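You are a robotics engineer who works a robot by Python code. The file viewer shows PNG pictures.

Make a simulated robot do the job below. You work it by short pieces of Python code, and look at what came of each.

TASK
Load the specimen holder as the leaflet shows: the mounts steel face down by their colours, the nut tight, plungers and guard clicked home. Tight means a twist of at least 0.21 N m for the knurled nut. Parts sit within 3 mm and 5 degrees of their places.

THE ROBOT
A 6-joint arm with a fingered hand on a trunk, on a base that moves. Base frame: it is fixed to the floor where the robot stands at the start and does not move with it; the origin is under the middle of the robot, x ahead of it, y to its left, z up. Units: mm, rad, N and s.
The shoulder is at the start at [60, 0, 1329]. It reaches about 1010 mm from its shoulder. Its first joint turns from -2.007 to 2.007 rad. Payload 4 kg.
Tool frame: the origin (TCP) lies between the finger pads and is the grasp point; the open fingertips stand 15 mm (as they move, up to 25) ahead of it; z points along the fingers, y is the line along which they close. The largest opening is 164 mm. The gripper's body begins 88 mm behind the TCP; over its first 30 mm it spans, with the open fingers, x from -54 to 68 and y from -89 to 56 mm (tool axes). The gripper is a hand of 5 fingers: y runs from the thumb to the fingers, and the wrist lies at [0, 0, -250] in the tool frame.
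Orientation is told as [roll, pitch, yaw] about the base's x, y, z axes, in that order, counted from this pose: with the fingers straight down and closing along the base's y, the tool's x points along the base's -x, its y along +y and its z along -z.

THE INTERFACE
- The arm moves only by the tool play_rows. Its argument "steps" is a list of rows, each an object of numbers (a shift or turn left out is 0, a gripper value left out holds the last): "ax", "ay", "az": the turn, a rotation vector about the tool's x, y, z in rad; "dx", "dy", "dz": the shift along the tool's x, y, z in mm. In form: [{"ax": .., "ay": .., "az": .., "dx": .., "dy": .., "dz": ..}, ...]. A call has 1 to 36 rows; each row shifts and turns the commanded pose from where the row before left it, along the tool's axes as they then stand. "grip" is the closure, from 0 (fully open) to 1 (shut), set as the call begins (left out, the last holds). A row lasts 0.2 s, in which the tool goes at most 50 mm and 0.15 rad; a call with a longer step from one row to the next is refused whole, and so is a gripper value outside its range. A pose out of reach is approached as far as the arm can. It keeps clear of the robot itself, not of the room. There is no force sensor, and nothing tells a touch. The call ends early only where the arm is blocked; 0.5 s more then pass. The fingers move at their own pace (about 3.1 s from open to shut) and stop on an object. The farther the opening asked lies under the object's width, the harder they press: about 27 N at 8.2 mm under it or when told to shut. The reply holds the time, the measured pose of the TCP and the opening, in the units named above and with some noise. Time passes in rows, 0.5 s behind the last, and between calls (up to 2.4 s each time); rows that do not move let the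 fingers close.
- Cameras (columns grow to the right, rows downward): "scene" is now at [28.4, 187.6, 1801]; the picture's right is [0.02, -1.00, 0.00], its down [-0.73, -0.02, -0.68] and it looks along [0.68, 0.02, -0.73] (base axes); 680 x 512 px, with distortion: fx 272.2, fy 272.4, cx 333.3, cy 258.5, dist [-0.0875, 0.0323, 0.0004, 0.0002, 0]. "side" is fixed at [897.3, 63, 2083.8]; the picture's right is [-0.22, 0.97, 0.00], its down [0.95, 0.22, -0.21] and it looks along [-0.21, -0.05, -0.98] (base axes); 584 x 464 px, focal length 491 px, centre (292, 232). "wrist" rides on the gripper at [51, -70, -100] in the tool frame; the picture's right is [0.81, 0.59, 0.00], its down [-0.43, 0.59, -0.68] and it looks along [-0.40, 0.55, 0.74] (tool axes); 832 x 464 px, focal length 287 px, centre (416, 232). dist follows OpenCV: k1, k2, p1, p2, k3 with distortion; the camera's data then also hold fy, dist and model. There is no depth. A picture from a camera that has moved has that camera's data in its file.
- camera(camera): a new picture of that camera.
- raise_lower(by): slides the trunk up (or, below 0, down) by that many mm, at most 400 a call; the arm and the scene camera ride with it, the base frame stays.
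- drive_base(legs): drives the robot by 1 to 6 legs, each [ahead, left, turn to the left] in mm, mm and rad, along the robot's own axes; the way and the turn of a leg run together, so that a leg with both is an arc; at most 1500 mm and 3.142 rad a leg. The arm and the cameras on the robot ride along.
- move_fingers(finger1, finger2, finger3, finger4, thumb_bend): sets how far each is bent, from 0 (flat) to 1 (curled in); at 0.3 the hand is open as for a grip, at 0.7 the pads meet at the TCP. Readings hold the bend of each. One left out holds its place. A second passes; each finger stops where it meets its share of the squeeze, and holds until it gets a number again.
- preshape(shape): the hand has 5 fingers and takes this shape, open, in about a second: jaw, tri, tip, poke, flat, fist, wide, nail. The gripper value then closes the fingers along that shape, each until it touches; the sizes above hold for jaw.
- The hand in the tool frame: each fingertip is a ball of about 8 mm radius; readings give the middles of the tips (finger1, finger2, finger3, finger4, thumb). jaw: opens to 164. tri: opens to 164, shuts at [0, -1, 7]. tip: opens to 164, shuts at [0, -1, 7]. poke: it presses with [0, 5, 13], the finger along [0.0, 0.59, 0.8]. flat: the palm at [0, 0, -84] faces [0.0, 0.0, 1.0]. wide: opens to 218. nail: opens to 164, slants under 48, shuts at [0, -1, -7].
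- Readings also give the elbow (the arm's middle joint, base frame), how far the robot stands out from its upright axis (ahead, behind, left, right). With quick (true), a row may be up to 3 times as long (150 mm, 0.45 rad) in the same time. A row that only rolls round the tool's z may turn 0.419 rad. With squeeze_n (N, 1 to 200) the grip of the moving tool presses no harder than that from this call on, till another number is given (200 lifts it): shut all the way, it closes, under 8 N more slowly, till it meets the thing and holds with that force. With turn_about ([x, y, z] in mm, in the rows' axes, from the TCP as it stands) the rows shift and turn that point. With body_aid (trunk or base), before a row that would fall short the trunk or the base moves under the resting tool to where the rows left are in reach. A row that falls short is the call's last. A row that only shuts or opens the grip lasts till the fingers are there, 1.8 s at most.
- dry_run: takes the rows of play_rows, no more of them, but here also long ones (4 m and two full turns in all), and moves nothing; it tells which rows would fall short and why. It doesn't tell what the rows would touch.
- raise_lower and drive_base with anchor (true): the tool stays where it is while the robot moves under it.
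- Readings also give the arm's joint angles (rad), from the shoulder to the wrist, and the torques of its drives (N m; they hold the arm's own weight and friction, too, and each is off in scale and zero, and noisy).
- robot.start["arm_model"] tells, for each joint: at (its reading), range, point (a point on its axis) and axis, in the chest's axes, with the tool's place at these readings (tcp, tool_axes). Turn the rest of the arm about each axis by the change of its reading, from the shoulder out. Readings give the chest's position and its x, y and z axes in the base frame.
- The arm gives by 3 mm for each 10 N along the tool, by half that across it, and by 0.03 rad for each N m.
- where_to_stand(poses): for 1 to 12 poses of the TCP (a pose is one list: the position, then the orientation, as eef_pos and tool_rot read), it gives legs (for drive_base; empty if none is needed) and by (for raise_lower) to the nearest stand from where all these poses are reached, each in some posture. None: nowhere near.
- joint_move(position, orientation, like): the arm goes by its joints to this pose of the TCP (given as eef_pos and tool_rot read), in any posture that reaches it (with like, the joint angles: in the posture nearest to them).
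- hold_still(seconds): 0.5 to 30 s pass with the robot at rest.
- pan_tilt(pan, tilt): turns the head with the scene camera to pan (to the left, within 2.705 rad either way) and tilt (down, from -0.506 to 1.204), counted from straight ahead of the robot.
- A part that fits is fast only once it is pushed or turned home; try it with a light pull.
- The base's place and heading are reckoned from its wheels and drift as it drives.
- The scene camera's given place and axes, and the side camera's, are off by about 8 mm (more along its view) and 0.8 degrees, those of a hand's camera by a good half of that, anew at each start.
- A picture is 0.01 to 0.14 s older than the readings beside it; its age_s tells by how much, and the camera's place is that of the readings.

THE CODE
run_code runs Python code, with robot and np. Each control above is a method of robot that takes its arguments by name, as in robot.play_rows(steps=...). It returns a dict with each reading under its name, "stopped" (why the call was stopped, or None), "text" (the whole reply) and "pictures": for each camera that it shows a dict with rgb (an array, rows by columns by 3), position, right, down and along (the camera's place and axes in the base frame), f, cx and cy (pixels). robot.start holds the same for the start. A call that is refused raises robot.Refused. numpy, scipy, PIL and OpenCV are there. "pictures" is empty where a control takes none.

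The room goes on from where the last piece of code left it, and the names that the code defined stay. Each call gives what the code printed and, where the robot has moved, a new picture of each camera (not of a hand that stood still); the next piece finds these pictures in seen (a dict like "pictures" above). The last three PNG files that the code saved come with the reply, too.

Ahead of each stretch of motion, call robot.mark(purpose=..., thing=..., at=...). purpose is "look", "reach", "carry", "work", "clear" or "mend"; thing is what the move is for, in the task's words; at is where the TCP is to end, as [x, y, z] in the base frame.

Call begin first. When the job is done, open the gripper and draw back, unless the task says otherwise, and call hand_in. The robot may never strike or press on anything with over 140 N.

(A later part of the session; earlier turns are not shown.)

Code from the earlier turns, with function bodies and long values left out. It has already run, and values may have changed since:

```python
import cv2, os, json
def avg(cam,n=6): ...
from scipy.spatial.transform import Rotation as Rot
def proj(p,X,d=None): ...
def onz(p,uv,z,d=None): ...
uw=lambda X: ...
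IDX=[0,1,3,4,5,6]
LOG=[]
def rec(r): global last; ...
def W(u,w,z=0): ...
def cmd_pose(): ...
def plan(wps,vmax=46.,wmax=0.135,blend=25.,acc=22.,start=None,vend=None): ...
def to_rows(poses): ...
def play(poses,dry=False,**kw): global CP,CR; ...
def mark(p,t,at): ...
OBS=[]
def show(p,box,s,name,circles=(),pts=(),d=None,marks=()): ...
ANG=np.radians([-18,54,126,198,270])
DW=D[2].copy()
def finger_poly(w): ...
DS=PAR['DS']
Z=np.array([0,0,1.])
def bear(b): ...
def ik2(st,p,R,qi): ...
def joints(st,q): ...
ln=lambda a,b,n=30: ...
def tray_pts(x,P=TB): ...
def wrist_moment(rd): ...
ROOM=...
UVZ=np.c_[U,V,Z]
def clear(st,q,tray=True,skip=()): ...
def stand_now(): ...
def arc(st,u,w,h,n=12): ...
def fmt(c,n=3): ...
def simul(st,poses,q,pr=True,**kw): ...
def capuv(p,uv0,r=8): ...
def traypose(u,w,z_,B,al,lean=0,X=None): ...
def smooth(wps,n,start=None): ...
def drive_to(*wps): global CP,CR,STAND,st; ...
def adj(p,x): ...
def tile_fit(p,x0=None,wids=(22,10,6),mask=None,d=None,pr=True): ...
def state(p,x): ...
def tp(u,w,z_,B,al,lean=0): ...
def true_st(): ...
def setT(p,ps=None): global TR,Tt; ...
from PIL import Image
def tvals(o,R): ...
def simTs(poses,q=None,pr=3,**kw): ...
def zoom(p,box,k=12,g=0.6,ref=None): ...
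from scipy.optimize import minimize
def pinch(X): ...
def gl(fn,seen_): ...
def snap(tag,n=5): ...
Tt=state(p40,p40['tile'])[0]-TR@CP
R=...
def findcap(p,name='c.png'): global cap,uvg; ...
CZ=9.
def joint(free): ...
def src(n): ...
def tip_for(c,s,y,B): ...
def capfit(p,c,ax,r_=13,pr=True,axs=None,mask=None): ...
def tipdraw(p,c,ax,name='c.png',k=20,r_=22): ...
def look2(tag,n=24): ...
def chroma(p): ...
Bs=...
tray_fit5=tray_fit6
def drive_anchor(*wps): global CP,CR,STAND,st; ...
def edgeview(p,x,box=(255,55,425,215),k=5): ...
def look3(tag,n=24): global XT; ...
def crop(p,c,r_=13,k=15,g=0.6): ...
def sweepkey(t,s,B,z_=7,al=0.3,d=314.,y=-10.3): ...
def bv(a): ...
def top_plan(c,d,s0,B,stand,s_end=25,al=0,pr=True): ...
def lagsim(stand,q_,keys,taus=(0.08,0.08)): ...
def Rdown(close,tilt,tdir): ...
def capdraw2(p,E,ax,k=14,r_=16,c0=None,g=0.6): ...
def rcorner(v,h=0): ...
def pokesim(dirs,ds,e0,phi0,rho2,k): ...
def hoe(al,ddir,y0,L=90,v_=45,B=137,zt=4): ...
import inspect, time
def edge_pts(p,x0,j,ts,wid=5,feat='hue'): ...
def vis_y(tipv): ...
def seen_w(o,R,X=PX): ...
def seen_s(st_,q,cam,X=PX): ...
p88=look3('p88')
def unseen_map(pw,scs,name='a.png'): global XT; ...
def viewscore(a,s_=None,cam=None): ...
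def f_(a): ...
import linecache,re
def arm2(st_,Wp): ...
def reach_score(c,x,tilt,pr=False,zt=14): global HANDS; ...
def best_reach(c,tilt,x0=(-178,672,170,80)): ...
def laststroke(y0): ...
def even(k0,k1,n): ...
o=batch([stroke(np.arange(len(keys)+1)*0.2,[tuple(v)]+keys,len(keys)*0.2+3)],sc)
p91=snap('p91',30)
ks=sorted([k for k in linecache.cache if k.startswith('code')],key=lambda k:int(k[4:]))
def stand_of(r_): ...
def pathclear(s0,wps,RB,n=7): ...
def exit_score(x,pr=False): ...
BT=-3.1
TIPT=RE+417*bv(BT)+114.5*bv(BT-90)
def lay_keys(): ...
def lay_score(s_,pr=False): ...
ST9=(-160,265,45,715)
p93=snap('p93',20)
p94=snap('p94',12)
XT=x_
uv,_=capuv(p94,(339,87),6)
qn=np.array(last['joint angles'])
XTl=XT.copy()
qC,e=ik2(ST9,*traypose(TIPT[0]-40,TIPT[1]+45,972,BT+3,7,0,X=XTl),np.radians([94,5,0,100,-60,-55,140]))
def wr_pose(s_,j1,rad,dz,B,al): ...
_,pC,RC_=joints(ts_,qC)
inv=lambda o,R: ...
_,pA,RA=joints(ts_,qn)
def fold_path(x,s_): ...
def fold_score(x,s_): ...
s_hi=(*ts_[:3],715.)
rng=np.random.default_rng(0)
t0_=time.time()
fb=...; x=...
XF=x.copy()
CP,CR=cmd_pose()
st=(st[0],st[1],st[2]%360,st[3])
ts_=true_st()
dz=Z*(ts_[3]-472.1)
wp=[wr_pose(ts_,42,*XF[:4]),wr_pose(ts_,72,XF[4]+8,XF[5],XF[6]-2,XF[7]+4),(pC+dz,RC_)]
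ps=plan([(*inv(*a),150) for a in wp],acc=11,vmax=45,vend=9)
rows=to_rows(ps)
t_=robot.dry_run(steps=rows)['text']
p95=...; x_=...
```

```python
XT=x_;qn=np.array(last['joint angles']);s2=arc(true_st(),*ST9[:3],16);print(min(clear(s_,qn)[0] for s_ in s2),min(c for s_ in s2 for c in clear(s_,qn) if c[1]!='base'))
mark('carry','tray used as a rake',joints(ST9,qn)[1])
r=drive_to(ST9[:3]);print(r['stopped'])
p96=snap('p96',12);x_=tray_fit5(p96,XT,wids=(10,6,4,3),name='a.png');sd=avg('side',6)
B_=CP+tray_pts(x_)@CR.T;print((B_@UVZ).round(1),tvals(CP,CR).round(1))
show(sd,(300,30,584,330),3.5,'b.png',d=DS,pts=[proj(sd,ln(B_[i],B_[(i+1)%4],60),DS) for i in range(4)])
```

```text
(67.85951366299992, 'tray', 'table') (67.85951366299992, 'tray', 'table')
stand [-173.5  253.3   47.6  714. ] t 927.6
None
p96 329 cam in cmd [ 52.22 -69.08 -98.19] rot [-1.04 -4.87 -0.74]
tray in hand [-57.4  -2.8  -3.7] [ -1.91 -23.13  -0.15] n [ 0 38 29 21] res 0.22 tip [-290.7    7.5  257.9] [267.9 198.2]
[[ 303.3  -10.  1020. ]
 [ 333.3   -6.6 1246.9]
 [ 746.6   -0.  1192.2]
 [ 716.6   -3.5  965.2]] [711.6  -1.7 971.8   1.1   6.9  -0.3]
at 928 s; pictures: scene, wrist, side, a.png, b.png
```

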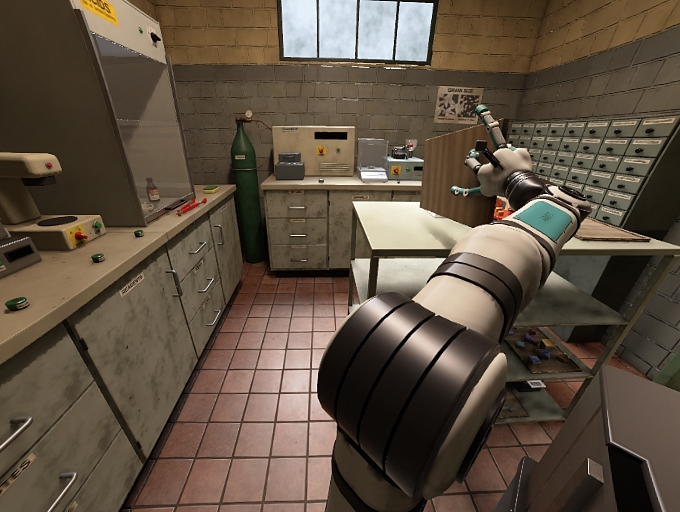

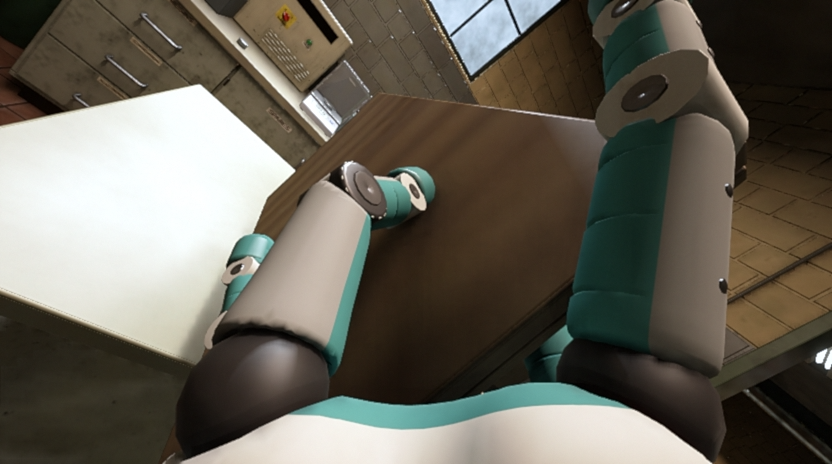

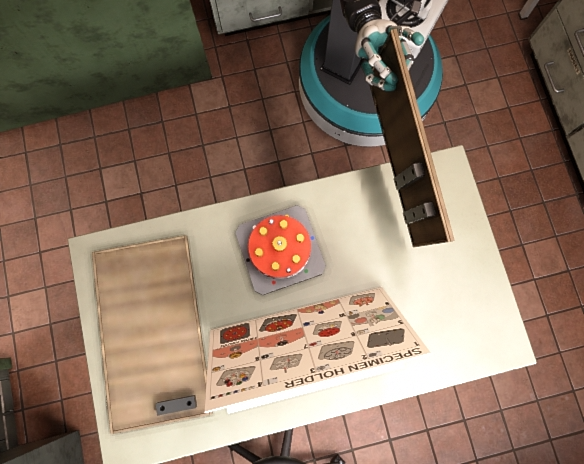

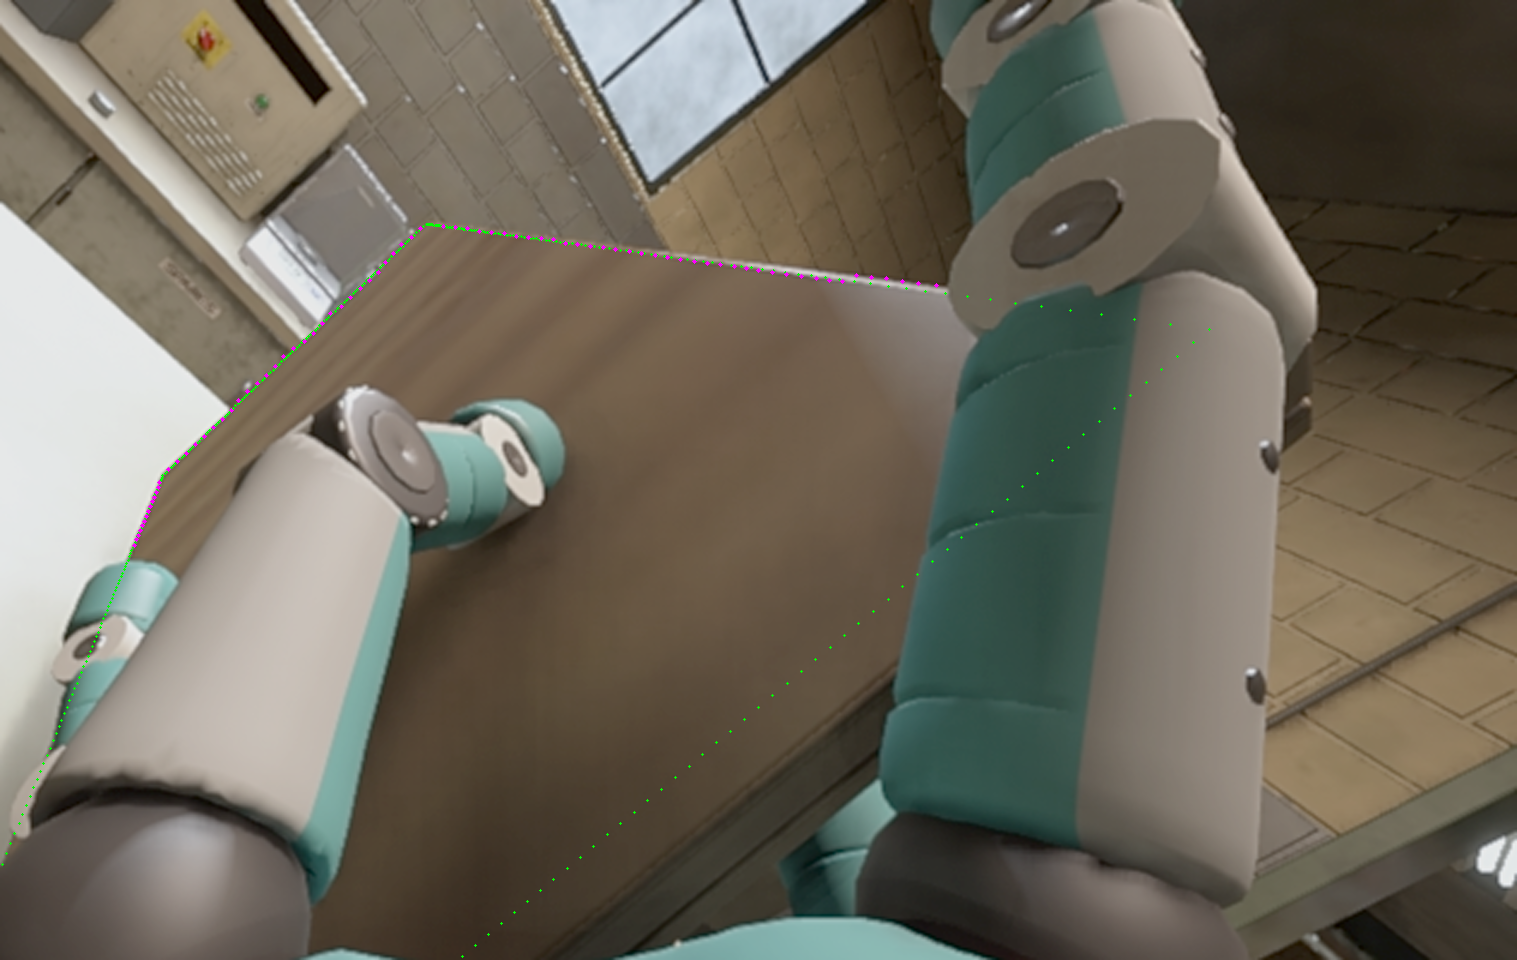

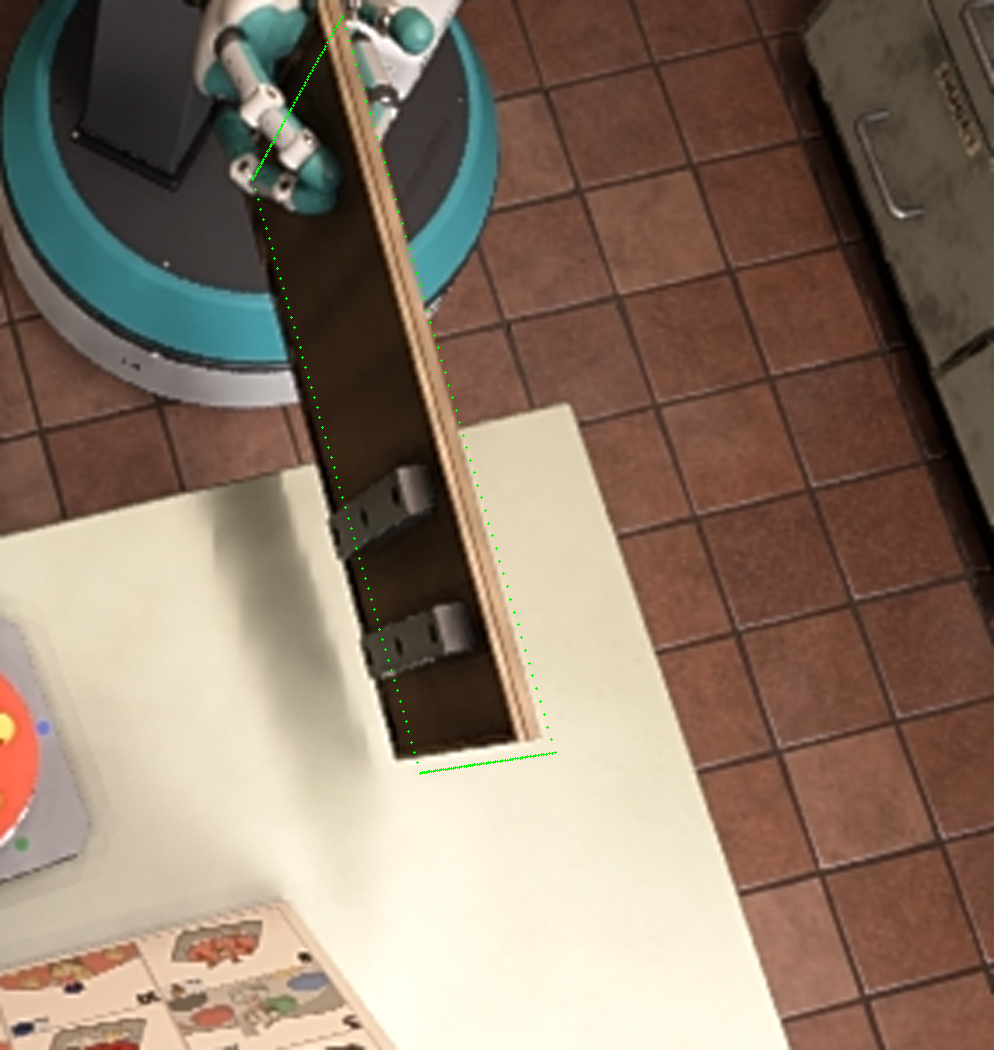

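```python
XT=tray_fit7(p96,p95['XT'],wids=(6,4,3),name=None);print(pinch(XT))
o,R=state(p96,np.zeros(6));print('by camera pose',tvals(o,R).round(1),'cmd',tvals(CP,CR).round(1))
B_=o+tray_pts(XT)@R.T;print((B_@UVZ).round(1))
Bs=[B_,B_+R@Rot.from_rotvec(XT[3:]).as_matrix()[:,1]*13]
show(sd,(360,10,500,270),4,'b.png',d=DS,pts=[proj(sd,ln(b[i],b[(i+1)%4],60),DS) for i in range(4) for b in Bs],marks=list(o+np.array(last['fingertips'])@R.T) if False else [])
for uv in [(199,84.5),(0,125.5),(100,105),(293,169),(0,287.5),(195,361)]: print(uv,uw(onz(p96,np.array(uv,float),905.7,DW)).round(1))
for uv in [(463,146),(537,363.5),(68.5,238.5),(400,160)]: print('side',uv,uw(onz(sd,np.array(uv,float),905.7,DS)).round(1))
print(last['fingertips'])
```

```text
Traceback (most recent call last):
  File "code631", line 1, in <module>
    XT=tray_fit7(p96,p95['XT'],wids=(6,4,3),name=None);print(pinch(XT))
                     ~~~^^^^^^
KeyError: 'XT'
at 928 s; pictures: none, as the robot has not moved
```

```python
XT95=XT.copy();XT=tray_fit7(p96,XT95,wids=(6,4,3),name=None);print(pinch(XT))
o,R=state(p96,np.zeros(6));print('by camera pose',tvals(o,R).round(1),'cmd',tvals(CP,CR).round(1))
B_=o+tray_pts(XT)@R.T;print((B_@UVZ).round(1))
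Bs=[B_,B_+R@Rot.from_rotvec(XT[3:]).as_matrix()[:,1]*13]
show(sd,(360,10,500,270),4,'b.png',d=DS,pts=[proj(sd,ln(b[i],b[(i+1)%4],60),DS) for i in range(4) for b in Bs])
for uv in [(199,84.5),(0,125.5),(100,105),(293,169),(0,287.5),(195,361)]: print(uv,uw(onz(p96,np.array(uv,float),905.7,DW)).round(1))
for uv in [(463,146),(537,363.5),(68.5,238.5),(400,160)]: print('side',uv,uw(onz(sd,np.array(uv,float),905.7,DS)).round(1))
print(last['fingertips'])
```

```text
tray in hand [-52.9  -2.6  -9.4] [ -1.78 -23.51   0.57] n [ 0 38 29  0] res 0.44 tip [-288.     4.7  250.7] [265.6 199. ]
(np.float64(166.8018539580443), np.float64(78.55748981333723))
by camera pose [709.1  -2.7 965.4   1.1   8.2  -0.1] cmd [708.8  -1.1 965.8   1.2   7.9  -0.1]
[[ 296.4  -10.6 1025.1]
 [ 329.2   -9.6 1251.7]
 [ 741.8   -1.7 1192.1]
 [ 709.1   -2.7  965.4]]
(199, 84.5) [1031.4  208.5  905.7]
(0, 125.5) [617.8 203.8 905.7]
(100, 105) [743.1 205.1 905.7]
(293, 169) [1036.4  -35.5  905.7]
(0, 287.5) [481.5  98.3 905.7]
(195, 361) [484.7 -38.7 905.7]
side (463, 146) [476.8 201.6 905.7]
side (537, 363.5) [1031.6  200.4  905.7]
side (68.5, 238.5) [ 472.1 -812.2  905.7]
side (400, 160) [474.   34.1 905.7]
[[89.5, -29.0, 5.2], [5.0, 9.8, 6.1], [-7.8, 10.8, 5.3], [-89.0, -29.5, 5.9], [0.3, -7.2, 5.9]]
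at 928 s; pictures: b.png
```

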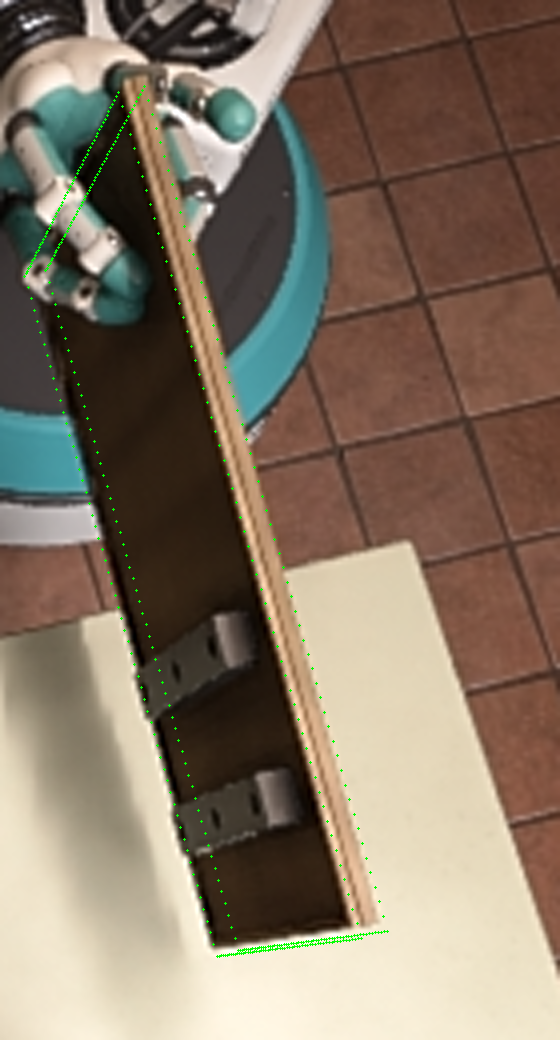

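```python
TR=np.eye(3);Tt=np.zeros(3);ts_=true_st();qn=np.array(last['joint angles'])
TIPT=np.array([746.,-59.])
ps=smooth([tp(734,-38,938,-1.6,4.2,0),tp(*TIPT,907.5,BT,1.0,0)],10);simTs(ps,pr=3,skip=('table',))
rollk=[(*TIPT,906.2-0.3*s,BT,1.0*(1-s),-90*s) for s in (1-np.cos(np.linspace(0,np.pi,19)[1:]))/2]
simTs([tp(*k) for k in rollk],pr=4,skip=('table',))
m0=wrist_moment(last)[1]
mark('carry','tray used as a rake',ps[-1][0])
r=play(ps)
p97=snap('p97',12);XT=tray_fit7(p97,XT,wids=(6,4,3),name=None);o,R=state(p97,np.zeros(6));print('by camera pose',tvals(o,R).round(1),'moment',m0,wrist_moment(p97['read'])[1])
Image.fromarray(np.ascontiguousarray(zoom(p97,(150,100,400,400),3.3,1.0))).save('a.png')
```

```text
0 [710.  -3. 965.] [ 96.  -2.  93. -70. -53. 167.]  base-rearh2 64 base-rear 66 tray-leaflet 99
3 [727. -27. 949.] [ 95.  -1.  96. -63. -54. 158.]  base-rearh2 64 base-rear 66 tray-leaflet 73
6 [742. -51. 922.] [ 95.   2. 102. -54. -58. 146.]  tray-leaflet 49 base-rearh2 64 base-rear 66
9 [746. -59. 908.] [ 95.   3. 104. -50. -60. 142.]  tray-leaflet 42 base-rearh2 64 base-rear 66
worst (42.634608660629866, 'tray', 'leaflet')
0 [746. -59. 906.] [ 95.   3. 105. -50. -61. 141.]  tray-leaflet 44 base-rearh2 64 base-rear 66
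4 [746. -59. 906.] [ 93.   1. 107. -54. -64. 128.]  tray-leaflet 45 base-rearh2 64 base-rear 66
8 [746. -59. 906.] [ 90.  -2. 112. -63. -67. 102.]  tray-leaflet 49 base-rearh2 64 base-rear 66
12 [746. -59. 906.] [ 88.  -2. 117. -73. -66.  75.]  tray-leaflet 54 base-rearh2 64 base-rear 66
16 [746. -59. 906.] [ 88.  -2. 119. -77. -63.  60.]  tray-leaflet 56 base-rearh2 64 base-rear 66
17 [746. -59. 906.] [ 88.  -2. 119. -77. -63.  60.]  tray-leaflet 56 base-rearh2 64 base-rear 66
worst (44.23747571531711, 'tray', 'leaflet')
t 930.8 cmd [ 380.15  144.51 1077.5 ] err [-1.75 -0.91  0.7 ] rot err mrad [ 0.22 -1.82 -1.76] w 6.3
p97 330 cam in cmd [ 52.5  -70.43 -99.61] rot [-1.59 -4.76 -0.82]
tray in hand [-53.   -2.6  -9.4] [ -1.17 -23.53   0.12] n [ 0 35 28  0] res 0.19 tip [-288.1    3.   250.7] [264.6 198.3]
by camera pose [744.9 -57.7 906.8 357.3   1.3  -0.6] moment 4.37 4.28
at 931 s; pictures: scene, wrist, side, a.png
```

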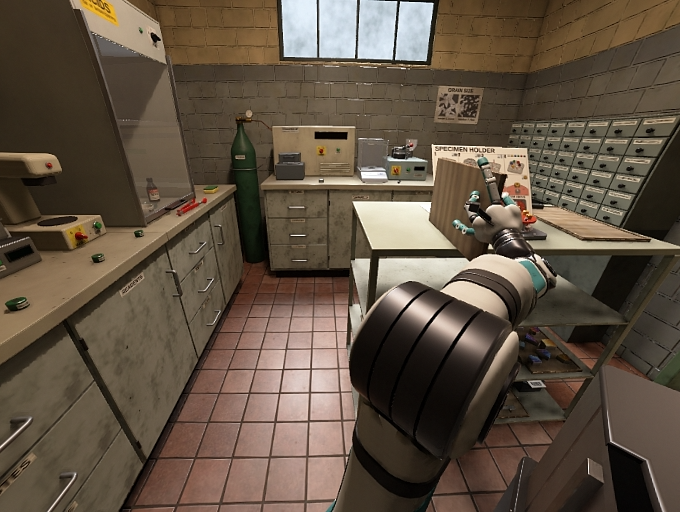

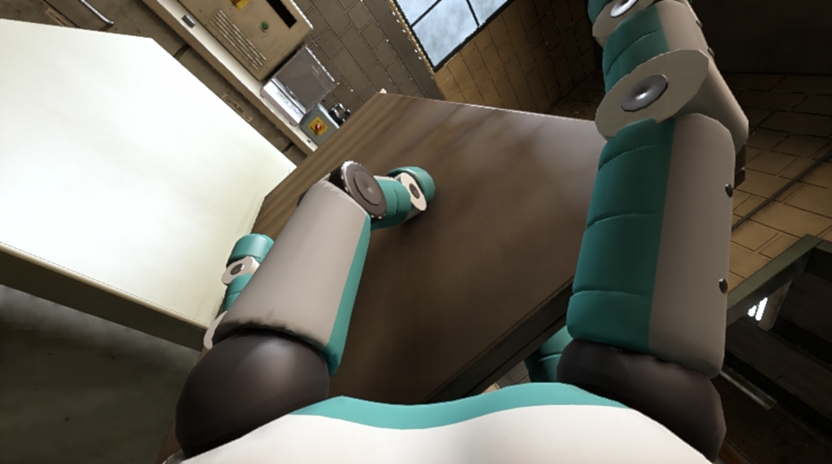

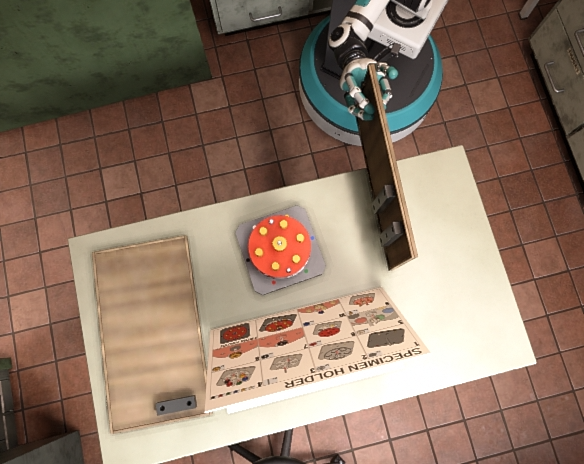

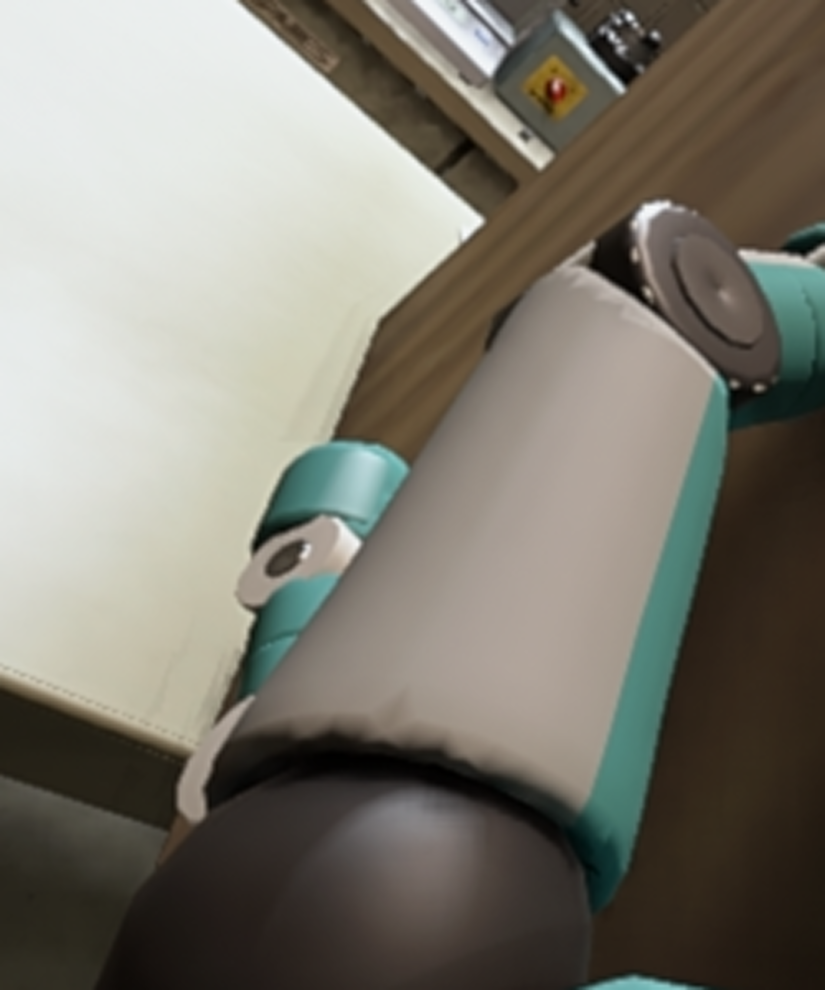

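```python
rollk=[(*TIPT,906.0-0.3*s,BT,1.1*(1-s),-90*s) for s in (1-np.cos(np.linspace(0,np.pi,19)[1:]))/2]
ps=[tp(*k) for k in rollk];o,R=ps[-1];print(((o+np.array(last['fingertips'])@R.T)@UVZ).round(1),uw(o))
tips_u=((o+np.array(last['fingertips'])@R.T)@UVZ)[:,0].max()
if tips_u<455:
    mark('carry','tray used as a rake',o)
    r=play(ps)
    p98=snap('p98',8);sd=avg('side',6);print(wrist_moment(p98['read'])[1],r['fingertips'],r['joint torques'])
    show(sd,(330,60,540,290),4,'b.png',d=DS)
```

```text
[[383.6 209.  879.4]
 [414.7 130.3 918. ]
 [418.4 118.  919. ]
 [446.5  41.9 878.6]
 [416.4 126.  899.8]] [410.49 123.44 908.36]
t 935.6 cmd [310.41 295.61 908.36] err [ 0.09 -1.21  2.74] rot err mrad [ 5.95 -0.19 -1.57] w 6.4
p98 331 cam in cmd [ 51.97 -68.31 -99.96] rot [-3.39 -4.89  3.77]
2.81 [[89.5, -29.0, 5.2], [7.6, 9.6, 5.3], [-6.7, 10.1, 4.8], [-89.0, -29.5, 5.9], [0.3, -8.4, 6.6]] [1.5, -13.74, 1.08, -13.92, 2.28, -1.27, 0.01]
at 936 s; pictures: scene, wrist, side, b.png
```

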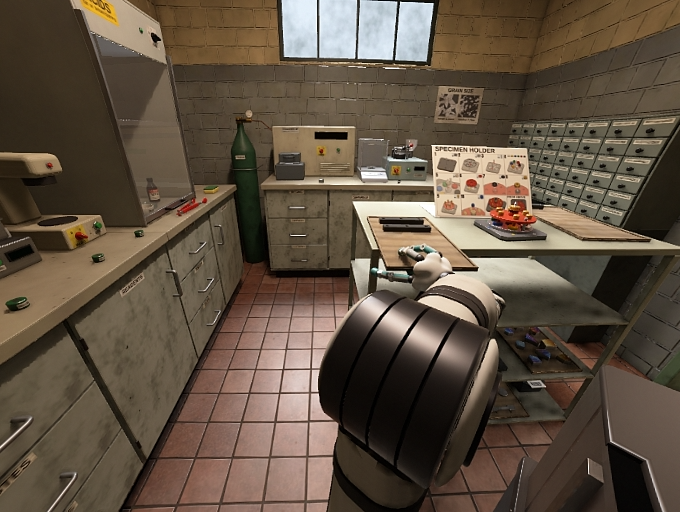

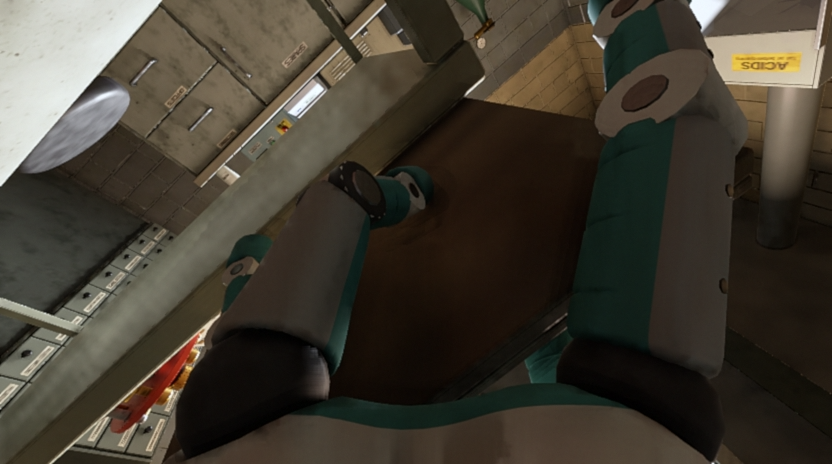

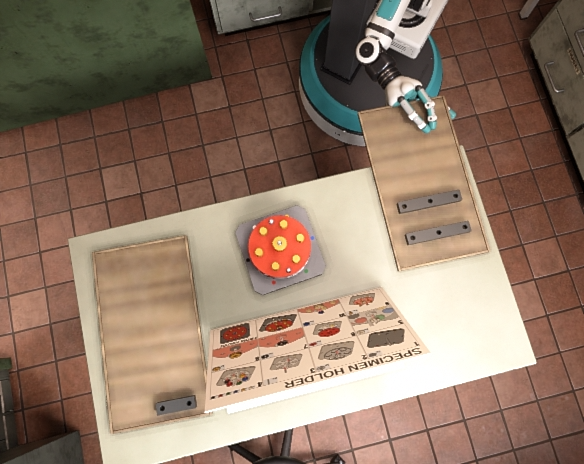

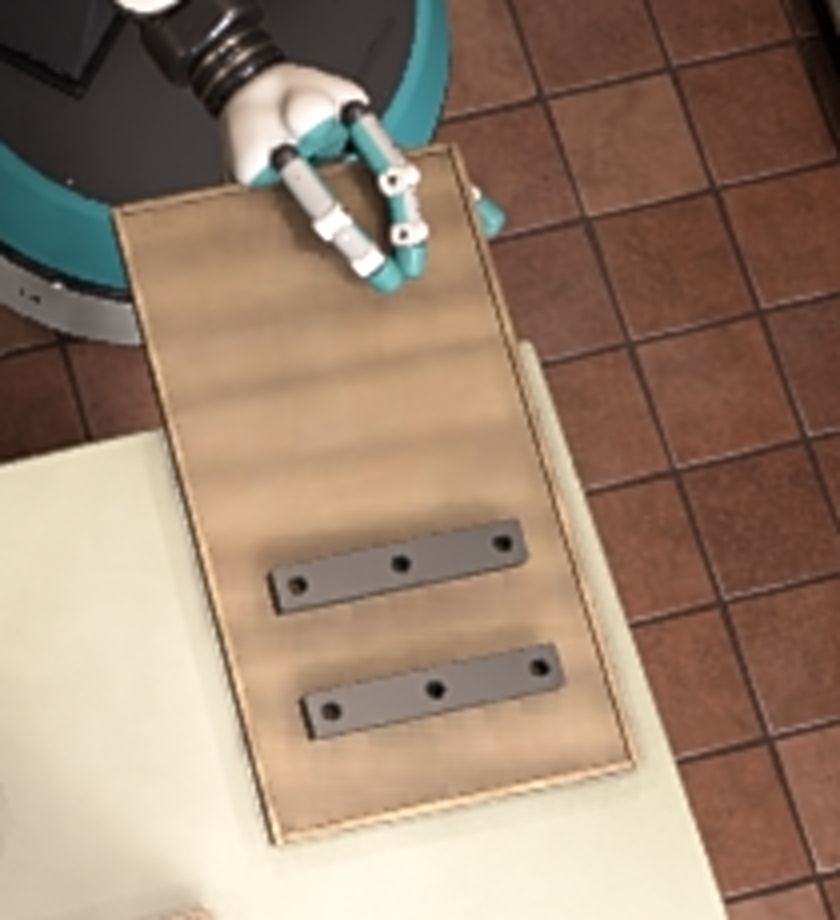

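```python
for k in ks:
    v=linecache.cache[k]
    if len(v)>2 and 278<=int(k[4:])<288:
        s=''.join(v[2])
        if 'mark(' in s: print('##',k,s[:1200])
tags=[(i,p.get('tag'),p['read']['time_s']) for i,p in enumerate(OBS) if isinstance(p,dict) and 'read' in p]
j=[i for i,t,_ in tags if t=='search1'][0];print(tags[j-8:j+1])
t1=OBS[j]['read']['time_s']
for r_ in LOG:
    if t1-32<r_['time_s']<=t1: print(r_['time_s'],r_['shape'],r_['grip_width'],r_['fingertips'],uw(np.array(r_['eef_pos'])).round())
```

```text
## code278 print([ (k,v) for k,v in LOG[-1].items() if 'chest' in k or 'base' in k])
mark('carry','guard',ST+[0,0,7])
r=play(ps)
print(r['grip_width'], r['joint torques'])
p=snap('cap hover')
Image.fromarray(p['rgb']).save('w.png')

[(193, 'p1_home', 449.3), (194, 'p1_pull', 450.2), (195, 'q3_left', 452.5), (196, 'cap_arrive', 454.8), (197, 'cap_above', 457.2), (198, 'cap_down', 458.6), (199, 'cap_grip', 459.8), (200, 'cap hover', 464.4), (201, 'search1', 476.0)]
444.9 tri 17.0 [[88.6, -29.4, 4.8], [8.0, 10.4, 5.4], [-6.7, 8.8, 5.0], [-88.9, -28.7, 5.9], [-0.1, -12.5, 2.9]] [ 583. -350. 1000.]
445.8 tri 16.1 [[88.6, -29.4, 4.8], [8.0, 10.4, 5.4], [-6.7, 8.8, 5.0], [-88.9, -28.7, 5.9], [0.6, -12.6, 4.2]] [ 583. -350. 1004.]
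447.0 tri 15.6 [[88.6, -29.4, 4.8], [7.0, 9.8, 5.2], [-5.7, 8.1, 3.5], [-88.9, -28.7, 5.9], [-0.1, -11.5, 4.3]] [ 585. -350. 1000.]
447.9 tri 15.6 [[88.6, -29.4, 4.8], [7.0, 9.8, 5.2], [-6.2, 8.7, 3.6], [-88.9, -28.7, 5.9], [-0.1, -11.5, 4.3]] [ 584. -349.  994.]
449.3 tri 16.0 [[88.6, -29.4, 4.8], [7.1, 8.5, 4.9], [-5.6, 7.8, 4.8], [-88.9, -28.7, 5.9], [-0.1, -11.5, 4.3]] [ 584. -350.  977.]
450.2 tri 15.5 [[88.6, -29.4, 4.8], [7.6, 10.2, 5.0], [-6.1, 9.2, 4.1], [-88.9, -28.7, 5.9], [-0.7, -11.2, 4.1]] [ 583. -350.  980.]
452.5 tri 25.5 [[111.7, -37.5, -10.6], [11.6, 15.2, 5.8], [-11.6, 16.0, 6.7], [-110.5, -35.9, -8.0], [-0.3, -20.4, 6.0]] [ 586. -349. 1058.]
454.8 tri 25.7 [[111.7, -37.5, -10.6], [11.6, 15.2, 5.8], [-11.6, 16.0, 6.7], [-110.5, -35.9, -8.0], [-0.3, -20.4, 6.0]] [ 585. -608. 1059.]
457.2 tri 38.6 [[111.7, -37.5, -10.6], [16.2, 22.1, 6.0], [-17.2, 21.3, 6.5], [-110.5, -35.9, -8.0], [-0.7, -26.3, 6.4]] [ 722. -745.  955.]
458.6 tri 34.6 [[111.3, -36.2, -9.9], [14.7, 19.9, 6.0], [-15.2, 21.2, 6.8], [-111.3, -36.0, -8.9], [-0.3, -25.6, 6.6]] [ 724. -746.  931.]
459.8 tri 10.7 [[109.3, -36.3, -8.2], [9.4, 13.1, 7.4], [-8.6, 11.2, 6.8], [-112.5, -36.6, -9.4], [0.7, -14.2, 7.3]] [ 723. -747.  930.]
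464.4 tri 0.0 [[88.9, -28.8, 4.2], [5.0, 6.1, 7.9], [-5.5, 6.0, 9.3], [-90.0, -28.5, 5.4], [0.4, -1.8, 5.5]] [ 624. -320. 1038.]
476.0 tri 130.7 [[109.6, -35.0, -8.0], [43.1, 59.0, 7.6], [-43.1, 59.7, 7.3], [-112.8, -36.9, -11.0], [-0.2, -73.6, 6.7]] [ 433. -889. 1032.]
at 936 s; pictures: none, as the robot has not moved
```

```python
Image.fromarray(np.hstack([np.ascontiguousarray(zoom(OBS[i],(350,130,510,290),4,0.8)) for i in (198,199)])).save('a.png')
Image.fromarray(np.ascontiguousarray(zoom(OBS[197],(330,100,560,300),5,0.8))).save('b.png')
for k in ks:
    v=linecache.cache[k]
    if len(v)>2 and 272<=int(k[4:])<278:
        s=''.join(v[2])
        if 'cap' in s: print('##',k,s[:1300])
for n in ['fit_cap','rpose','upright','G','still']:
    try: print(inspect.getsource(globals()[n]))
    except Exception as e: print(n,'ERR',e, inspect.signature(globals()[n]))
```

```text
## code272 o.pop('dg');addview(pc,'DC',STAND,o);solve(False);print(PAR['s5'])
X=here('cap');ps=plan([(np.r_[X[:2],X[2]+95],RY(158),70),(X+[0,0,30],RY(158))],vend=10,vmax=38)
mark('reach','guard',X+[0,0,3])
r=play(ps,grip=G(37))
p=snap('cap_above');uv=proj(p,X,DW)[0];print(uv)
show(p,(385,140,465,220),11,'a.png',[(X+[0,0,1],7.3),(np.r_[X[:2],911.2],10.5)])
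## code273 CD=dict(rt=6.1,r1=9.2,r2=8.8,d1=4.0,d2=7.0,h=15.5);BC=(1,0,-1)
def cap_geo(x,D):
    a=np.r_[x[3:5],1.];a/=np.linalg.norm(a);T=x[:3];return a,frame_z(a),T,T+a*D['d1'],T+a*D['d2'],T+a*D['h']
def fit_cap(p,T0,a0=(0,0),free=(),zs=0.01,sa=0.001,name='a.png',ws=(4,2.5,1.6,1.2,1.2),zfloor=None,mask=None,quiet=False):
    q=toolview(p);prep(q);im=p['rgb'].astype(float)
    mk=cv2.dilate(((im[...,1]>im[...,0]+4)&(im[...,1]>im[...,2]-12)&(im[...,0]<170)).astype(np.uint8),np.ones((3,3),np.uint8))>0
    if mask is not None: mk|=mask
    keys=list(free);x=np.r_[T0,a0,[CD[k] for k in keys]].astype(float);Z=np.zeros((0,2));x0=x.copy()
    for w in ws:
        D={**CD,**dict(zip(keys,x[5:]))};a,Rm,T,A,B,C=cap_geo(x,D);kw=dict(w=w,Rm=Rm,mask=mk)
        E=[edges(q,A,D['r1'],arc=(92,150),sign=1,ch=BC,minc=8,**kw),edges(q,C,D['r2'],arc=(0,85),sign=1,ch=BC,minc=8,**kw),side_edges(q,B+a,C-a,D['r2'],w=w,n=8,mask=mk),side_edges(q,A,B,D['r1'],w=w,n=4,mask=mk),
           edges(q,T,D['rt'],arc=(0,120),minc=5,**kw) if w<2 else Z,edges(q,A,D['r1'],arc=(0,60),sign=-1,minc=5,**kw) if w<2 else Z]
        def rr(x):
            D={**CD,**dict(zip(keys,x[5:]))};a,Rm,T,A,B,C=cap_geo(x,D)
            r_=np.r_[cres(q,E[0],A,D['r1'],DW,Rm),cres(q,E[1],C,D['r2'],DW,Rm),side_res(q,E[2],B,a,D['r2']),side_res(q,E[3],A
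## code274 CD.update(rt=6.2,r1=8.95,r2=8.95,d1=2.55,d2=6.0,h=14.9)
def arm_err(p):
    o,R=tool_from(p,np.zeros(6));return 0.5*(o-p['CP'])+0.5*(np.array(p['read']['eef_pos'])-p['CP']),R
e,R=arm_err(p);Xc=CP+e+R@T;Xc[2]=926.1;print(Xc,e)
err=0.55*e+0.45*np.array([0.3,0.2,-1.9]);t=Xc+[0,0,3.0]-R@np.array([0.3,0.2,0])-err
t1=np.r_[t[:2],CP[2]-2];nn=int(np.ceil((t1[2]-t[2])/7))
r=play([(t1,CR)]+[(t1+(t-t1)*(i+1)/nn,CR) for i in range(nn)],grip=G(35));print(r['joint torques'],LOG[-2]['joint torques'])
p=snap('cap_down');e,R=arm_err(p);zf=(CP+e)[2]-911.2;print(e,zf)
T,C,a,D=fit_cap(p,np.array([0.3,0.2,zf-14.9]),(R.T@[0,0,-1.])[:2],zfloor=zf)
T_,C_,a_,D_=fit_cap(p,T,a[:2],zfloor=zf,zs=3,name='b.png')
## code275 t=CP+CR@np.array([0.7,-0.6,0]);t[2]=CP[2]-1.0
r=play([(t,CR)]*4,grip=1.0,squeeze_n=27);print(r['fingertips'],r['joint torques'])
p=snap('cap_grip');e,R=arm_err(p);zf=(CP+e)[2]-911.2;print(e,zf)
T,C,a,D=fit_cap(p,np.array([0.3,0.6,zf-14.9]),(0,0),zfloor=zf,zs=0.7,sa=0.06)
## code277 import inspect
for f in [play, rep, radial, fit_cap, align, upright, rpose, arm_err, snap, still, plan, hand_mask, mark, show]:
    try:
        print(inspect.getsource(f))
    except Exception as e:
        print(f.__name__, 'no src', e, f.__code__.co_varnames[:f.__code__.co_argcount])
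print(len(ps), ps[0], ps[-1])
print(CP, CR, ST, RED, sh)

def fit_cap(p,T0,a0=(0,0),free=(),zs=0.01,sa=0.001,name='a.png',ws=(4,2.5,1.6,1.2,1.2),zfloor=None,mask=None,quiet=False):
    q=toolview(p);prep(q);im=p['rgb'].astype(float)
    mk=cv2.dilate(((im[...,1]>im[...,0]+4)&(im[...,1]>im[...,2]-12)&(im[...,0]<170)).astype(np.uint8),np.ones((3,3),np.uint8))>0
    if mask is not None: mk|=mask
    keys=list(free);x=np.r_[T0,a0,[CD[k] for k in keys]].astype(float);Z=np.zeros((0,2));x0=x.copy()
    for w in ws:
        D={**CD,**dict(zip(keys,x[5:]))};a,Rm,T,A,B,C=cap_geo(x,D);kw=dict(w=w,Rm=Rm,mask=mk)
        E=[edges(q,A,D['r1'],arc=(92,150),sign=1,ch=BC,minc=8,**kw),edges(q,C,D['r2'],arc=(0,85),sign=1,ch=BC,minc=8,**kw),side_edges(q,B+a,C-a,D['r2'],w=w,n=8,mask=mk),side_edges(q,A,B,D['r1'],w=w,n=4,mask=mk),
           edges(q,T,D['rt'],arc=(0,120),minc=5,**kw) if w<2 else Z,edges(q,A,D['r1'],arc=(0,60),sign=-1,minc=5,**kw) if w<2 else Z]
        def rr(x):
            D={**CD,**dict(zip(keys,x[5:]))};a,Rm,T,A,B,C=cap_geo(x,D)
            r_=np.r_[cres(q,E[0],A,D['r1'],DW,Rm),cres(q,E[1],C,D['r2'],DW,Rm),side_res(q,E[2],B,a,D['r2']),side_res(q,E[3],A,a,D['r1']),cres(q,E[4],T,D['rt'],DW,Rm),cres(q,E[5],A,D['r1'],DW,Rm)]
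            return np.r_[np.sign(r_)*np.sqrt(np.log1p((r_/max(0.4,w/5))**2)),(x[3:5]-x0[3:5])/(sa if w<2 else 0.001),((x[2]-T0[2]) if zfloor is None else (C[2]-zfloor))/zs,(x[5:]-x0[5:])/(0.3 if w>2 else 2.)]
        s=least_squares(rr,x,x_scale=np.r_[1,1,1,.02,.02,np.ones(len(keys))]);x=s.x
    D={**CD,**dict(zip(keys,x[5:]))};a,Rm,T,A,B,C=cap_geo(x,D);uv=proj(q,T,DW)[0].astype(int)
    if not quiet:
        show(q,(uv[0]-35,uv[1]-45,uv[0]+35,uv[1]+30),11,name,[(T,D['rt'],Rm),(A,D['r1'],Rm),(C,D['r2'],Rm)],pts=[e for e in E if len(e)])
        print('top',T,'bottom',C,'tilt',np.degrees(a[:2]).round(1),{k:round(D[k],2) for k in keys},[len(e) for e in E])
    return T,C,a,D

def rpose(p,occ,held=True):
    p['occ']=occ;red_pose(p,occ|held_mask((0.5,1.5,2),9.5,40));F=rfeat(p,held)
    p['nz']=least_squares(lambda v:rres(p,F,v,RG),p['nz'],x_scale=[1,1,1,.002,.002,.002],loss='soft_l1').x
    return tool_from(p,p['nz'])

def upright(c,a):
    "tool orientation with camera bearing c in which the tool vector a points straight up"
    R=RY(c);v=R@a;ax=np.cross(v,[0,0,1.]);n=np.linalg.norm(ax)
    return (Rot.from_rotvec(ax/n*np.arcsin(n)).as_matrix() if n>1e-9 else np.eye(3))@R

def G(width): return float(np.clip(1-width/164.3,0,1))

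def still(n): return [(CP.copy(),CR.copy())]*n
at 936 s; pictures: a.png, b.png
```

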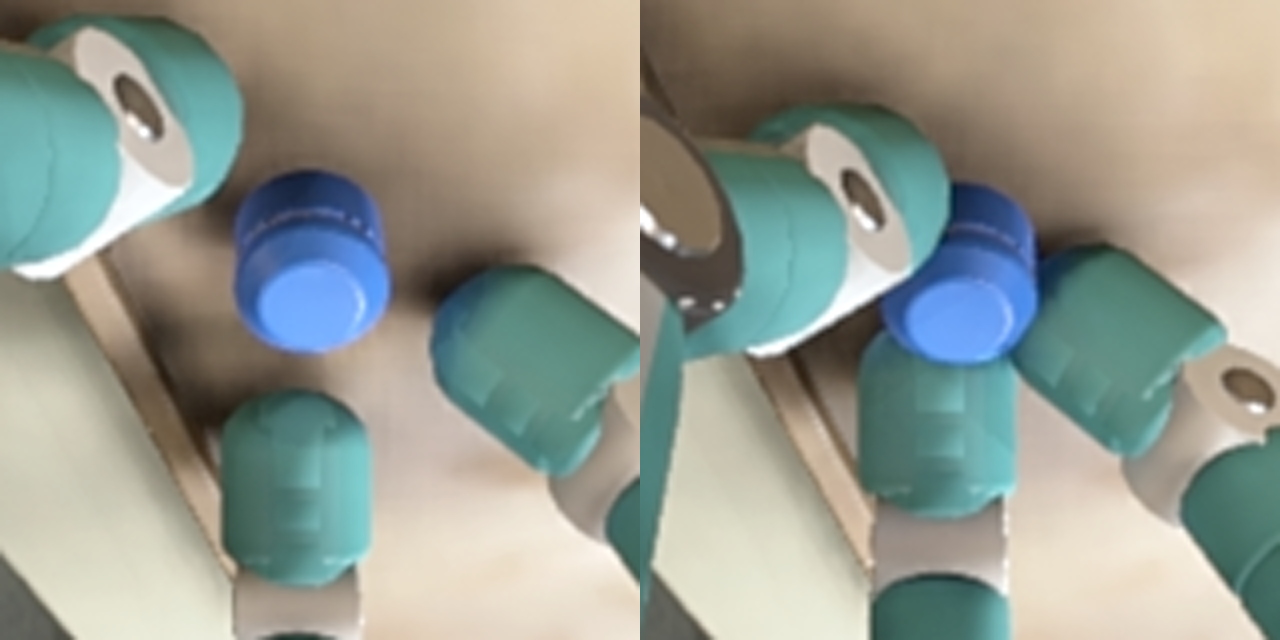

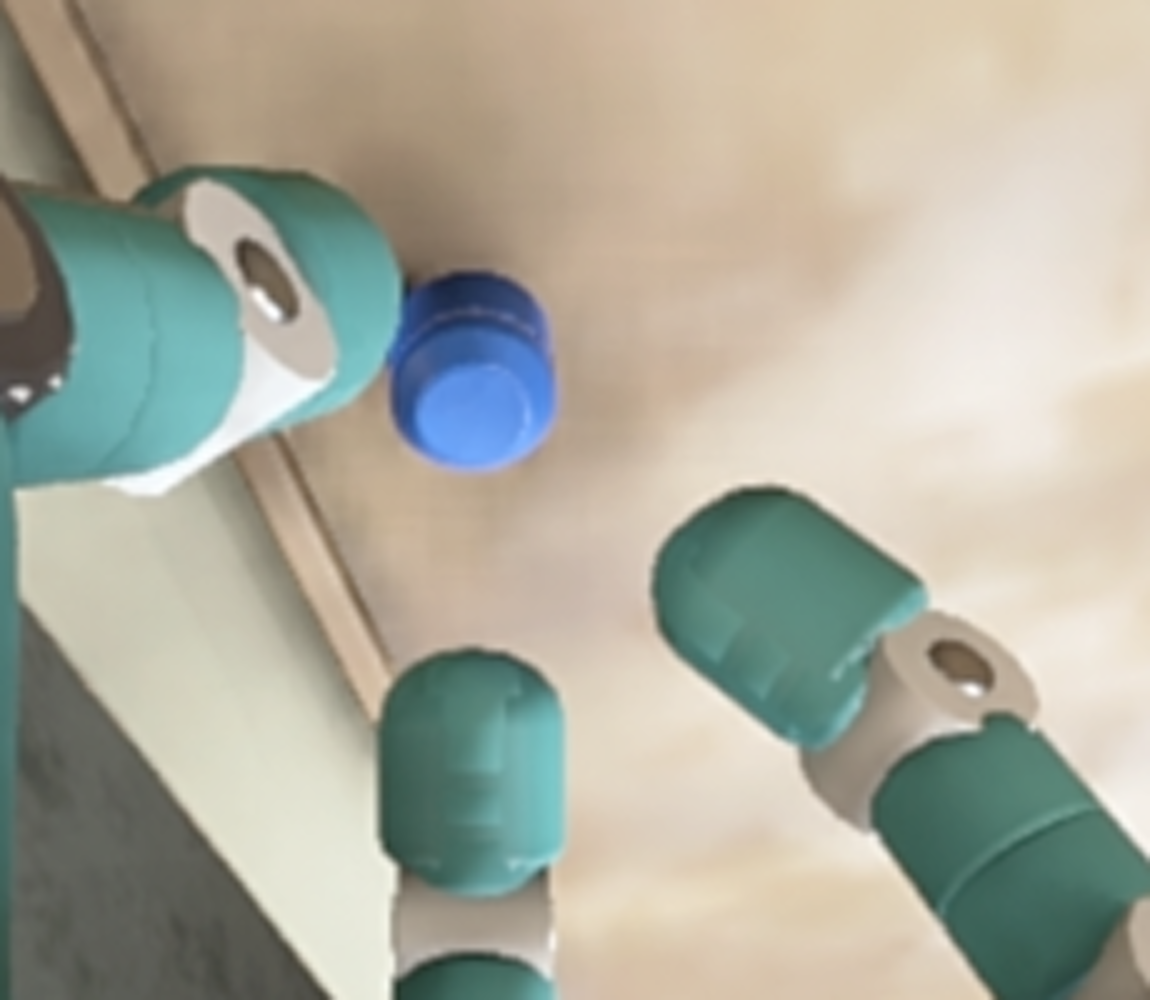

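```python
def jaw_spheres(w):
    pl=finger_poly(w);S=[[0,0,-100,58],[0,0,-140,45],[0,0,-180,42],[0,0,-215,45],[51,-70,-105,22],[30,-45,-135,22]]
    for a in ANG:
        for (r1,z1),rad in zip(pl[1:],(13,11.5,8)): S.append([r1*np.cos(a),r1*np.sin(a),z1,rad])
    return np.array(S,float)
HANDS=jaw_spheres(45);CAP=np.array([-647.7,1389.6]);CAX=110.
def Rcap(tilt,tdir,ax=None): return Rdown((CAX if ax is None else ax)+180+36,tilt,tdir)
def grasp_poses(tilt,tdir):
    R=Rcap(tilt,tdir);o=W(*CAP,15)-R[:,2]*7;Wc=o-R[:,2]*250;o2=Wc.copy();o2[2]=15;o2-=bear(tdir)*6
    return [(o+Z*30,R),(o,R),(o2,Rcap(0,0))]
QF=np.radians([21,94,0,24,-10,43,65])
def fscore(x,pr=False):
    s_=(x[0],x[1],x[2],471.7);q=QF;w=(1e9,)
    for o,R in grasp_poses(x[3],x[4]):
        q,e=ik2(s_,o,R,q);cl=sorted((d-(3 if k=='base' else 0),k,m) for d,k,m in clear(s_,q,tray=False) if not(k=='hand' and m=='floor'))
        if pr: print(uw(o).round(),np.degrees(q[IDX]).round(0),'e%.1f'%e,fmt(cl,5))
        w=min(w,cl[0],(50-30*e,'ik',''),((np.degrees(q[3])-8)*2,'j4',''))
    return w
for tilt in (22,25):
    x0=np.array([-170,668,146,108.]);r_=minimize(lambda x:-fscore([*x[:3],tilt,x[3]])[0],x0,method='Nelder-Mead',options=dict(maxfev=100,initial_simplex=x0+np.r_[np.zeros((1,4)),np.diag([10,-15,15,-12])]))
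    x=[*r_.x[:3],tilt,r_.x[3]];print(np.round(x),fscore(x,True))
```

```text
[-647. 1387.   51.] [ 25.  90.  26. -13.  44. 166.] e0.0 fore-pipe 3 wrist-pipe 14 base-rearh 24 elbow-l1 37 fore0-l1 42
[-647. 1387.   21.] [ 25. 100.  12. -12.  48. 164.] e1.6 base-rearh 24 fore-pipe 35 fore0-l1 41 elbow-l1 43 base-left 43
[-632. 1289.   15.] [ 24.  92.  27.  -0.  61. 158.] e0.0 fore-pipe 19 base-rearh 24 wrist-pipe 32 elbow-l1 38 fore0-l1 43
[-178.  655.  148.   22.   99.] (3.3130028334377997, 'fore', 'pipe')
[-646. 1387.   51.] [ 44.  89.  30.   7.  37. 148.] e0.0 fore-pipe 19 fore0-l1 19 wrist-pipe 20 base-rearh 25 elbow-l1 32
[-646. 1387.   21.] [ 44.  98.  18.   7.  40. 148.] e0.0 fore0-l1 20 base-rearh 25 fore-l1 37 elbow-l1 39 fore-pipe 45
[-576. 1300.   15.] [ 44.  89.  32.  -0.  59. 152.] e0.0 fore0-l1 19 base-rearh 25 fore-pipe 29 elbow-l1 31 wrist-pipe 34
[-178.  648.  163.   25.  129.] (19.06206666957401, 'fore', 'pipe')
at 936 s; pictures: none, as the robot has not moved
```

```python
def gam(p,box_,k,g=0.55):
    a=p['rgb'][box_[1]:box_[3],box_[0]:box_[2]];return np.ascontiguousarray(cv2.resize(np.clip((a/np.percentile(a,97))**g*255,0,255).astype(np.uint8),None,fx=k,fy=k,interpolation=cv2.INTER_CUBIC))
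views=[(p88,(430,0,590,110)),(p91,(440,0,600,110)),(p93,(440,10,600,120)),(p94,(400,0,560,110))]
ims=[]
for p,b in views:
    im=gam(p,b,4.5);qa=adj(p,p['tile']);lo,hi=ROOM['pipe']
    for z_ in (350,):
        P_=np.array([W(lo[0],1265,z_),W(hi[0],1265,z_),W(hi[0],1400,z_),W(lo[0],1400,z_)]);e=(proj(qa,P_,DW)-b[:2])*4.5;cv2.polylines(im,[e.astype(np.int32)],True,(0,255,0),1)
    ims.append(im);print(uw(qa['position']).round())
Image.fromarray(np.vstack([np.hstack(ims[:2]),np.hstack(ims[2:])])).save('a.png')
print([(i,p.get('tag')) for i,p in enumerate(OBS) if isinstance(p,dict) and 'tile' in p and (lambda uv:(0<uv[0]<600 and 0<uv[1]<460))(proj(adj(p,p['tile']),W(-615,1310,370)[None],DW)[0]) and (W(-615,1310,370)-p['position'])@p['along']>0])
```

```text
[-520.  981.  326.]
[-557. 1013.  283.]
[-424.  863.  412.]
[-265.  492.  413.]
[(240, 'tray_low'), (241, 'tray_gate'), (242, 'tray_gate2'), (243, 'gate3'), (313, 'p80'), (314, 'p81'), (315, 'p82'), (316, 'p83'), (317, 'p84'), (318, 'p85'), (319, 'p86'), (320, 'p87'), (321, 'p88'), (326, 'p93'), (327, 'p94')]
at 936 s; pictures: a.png
```

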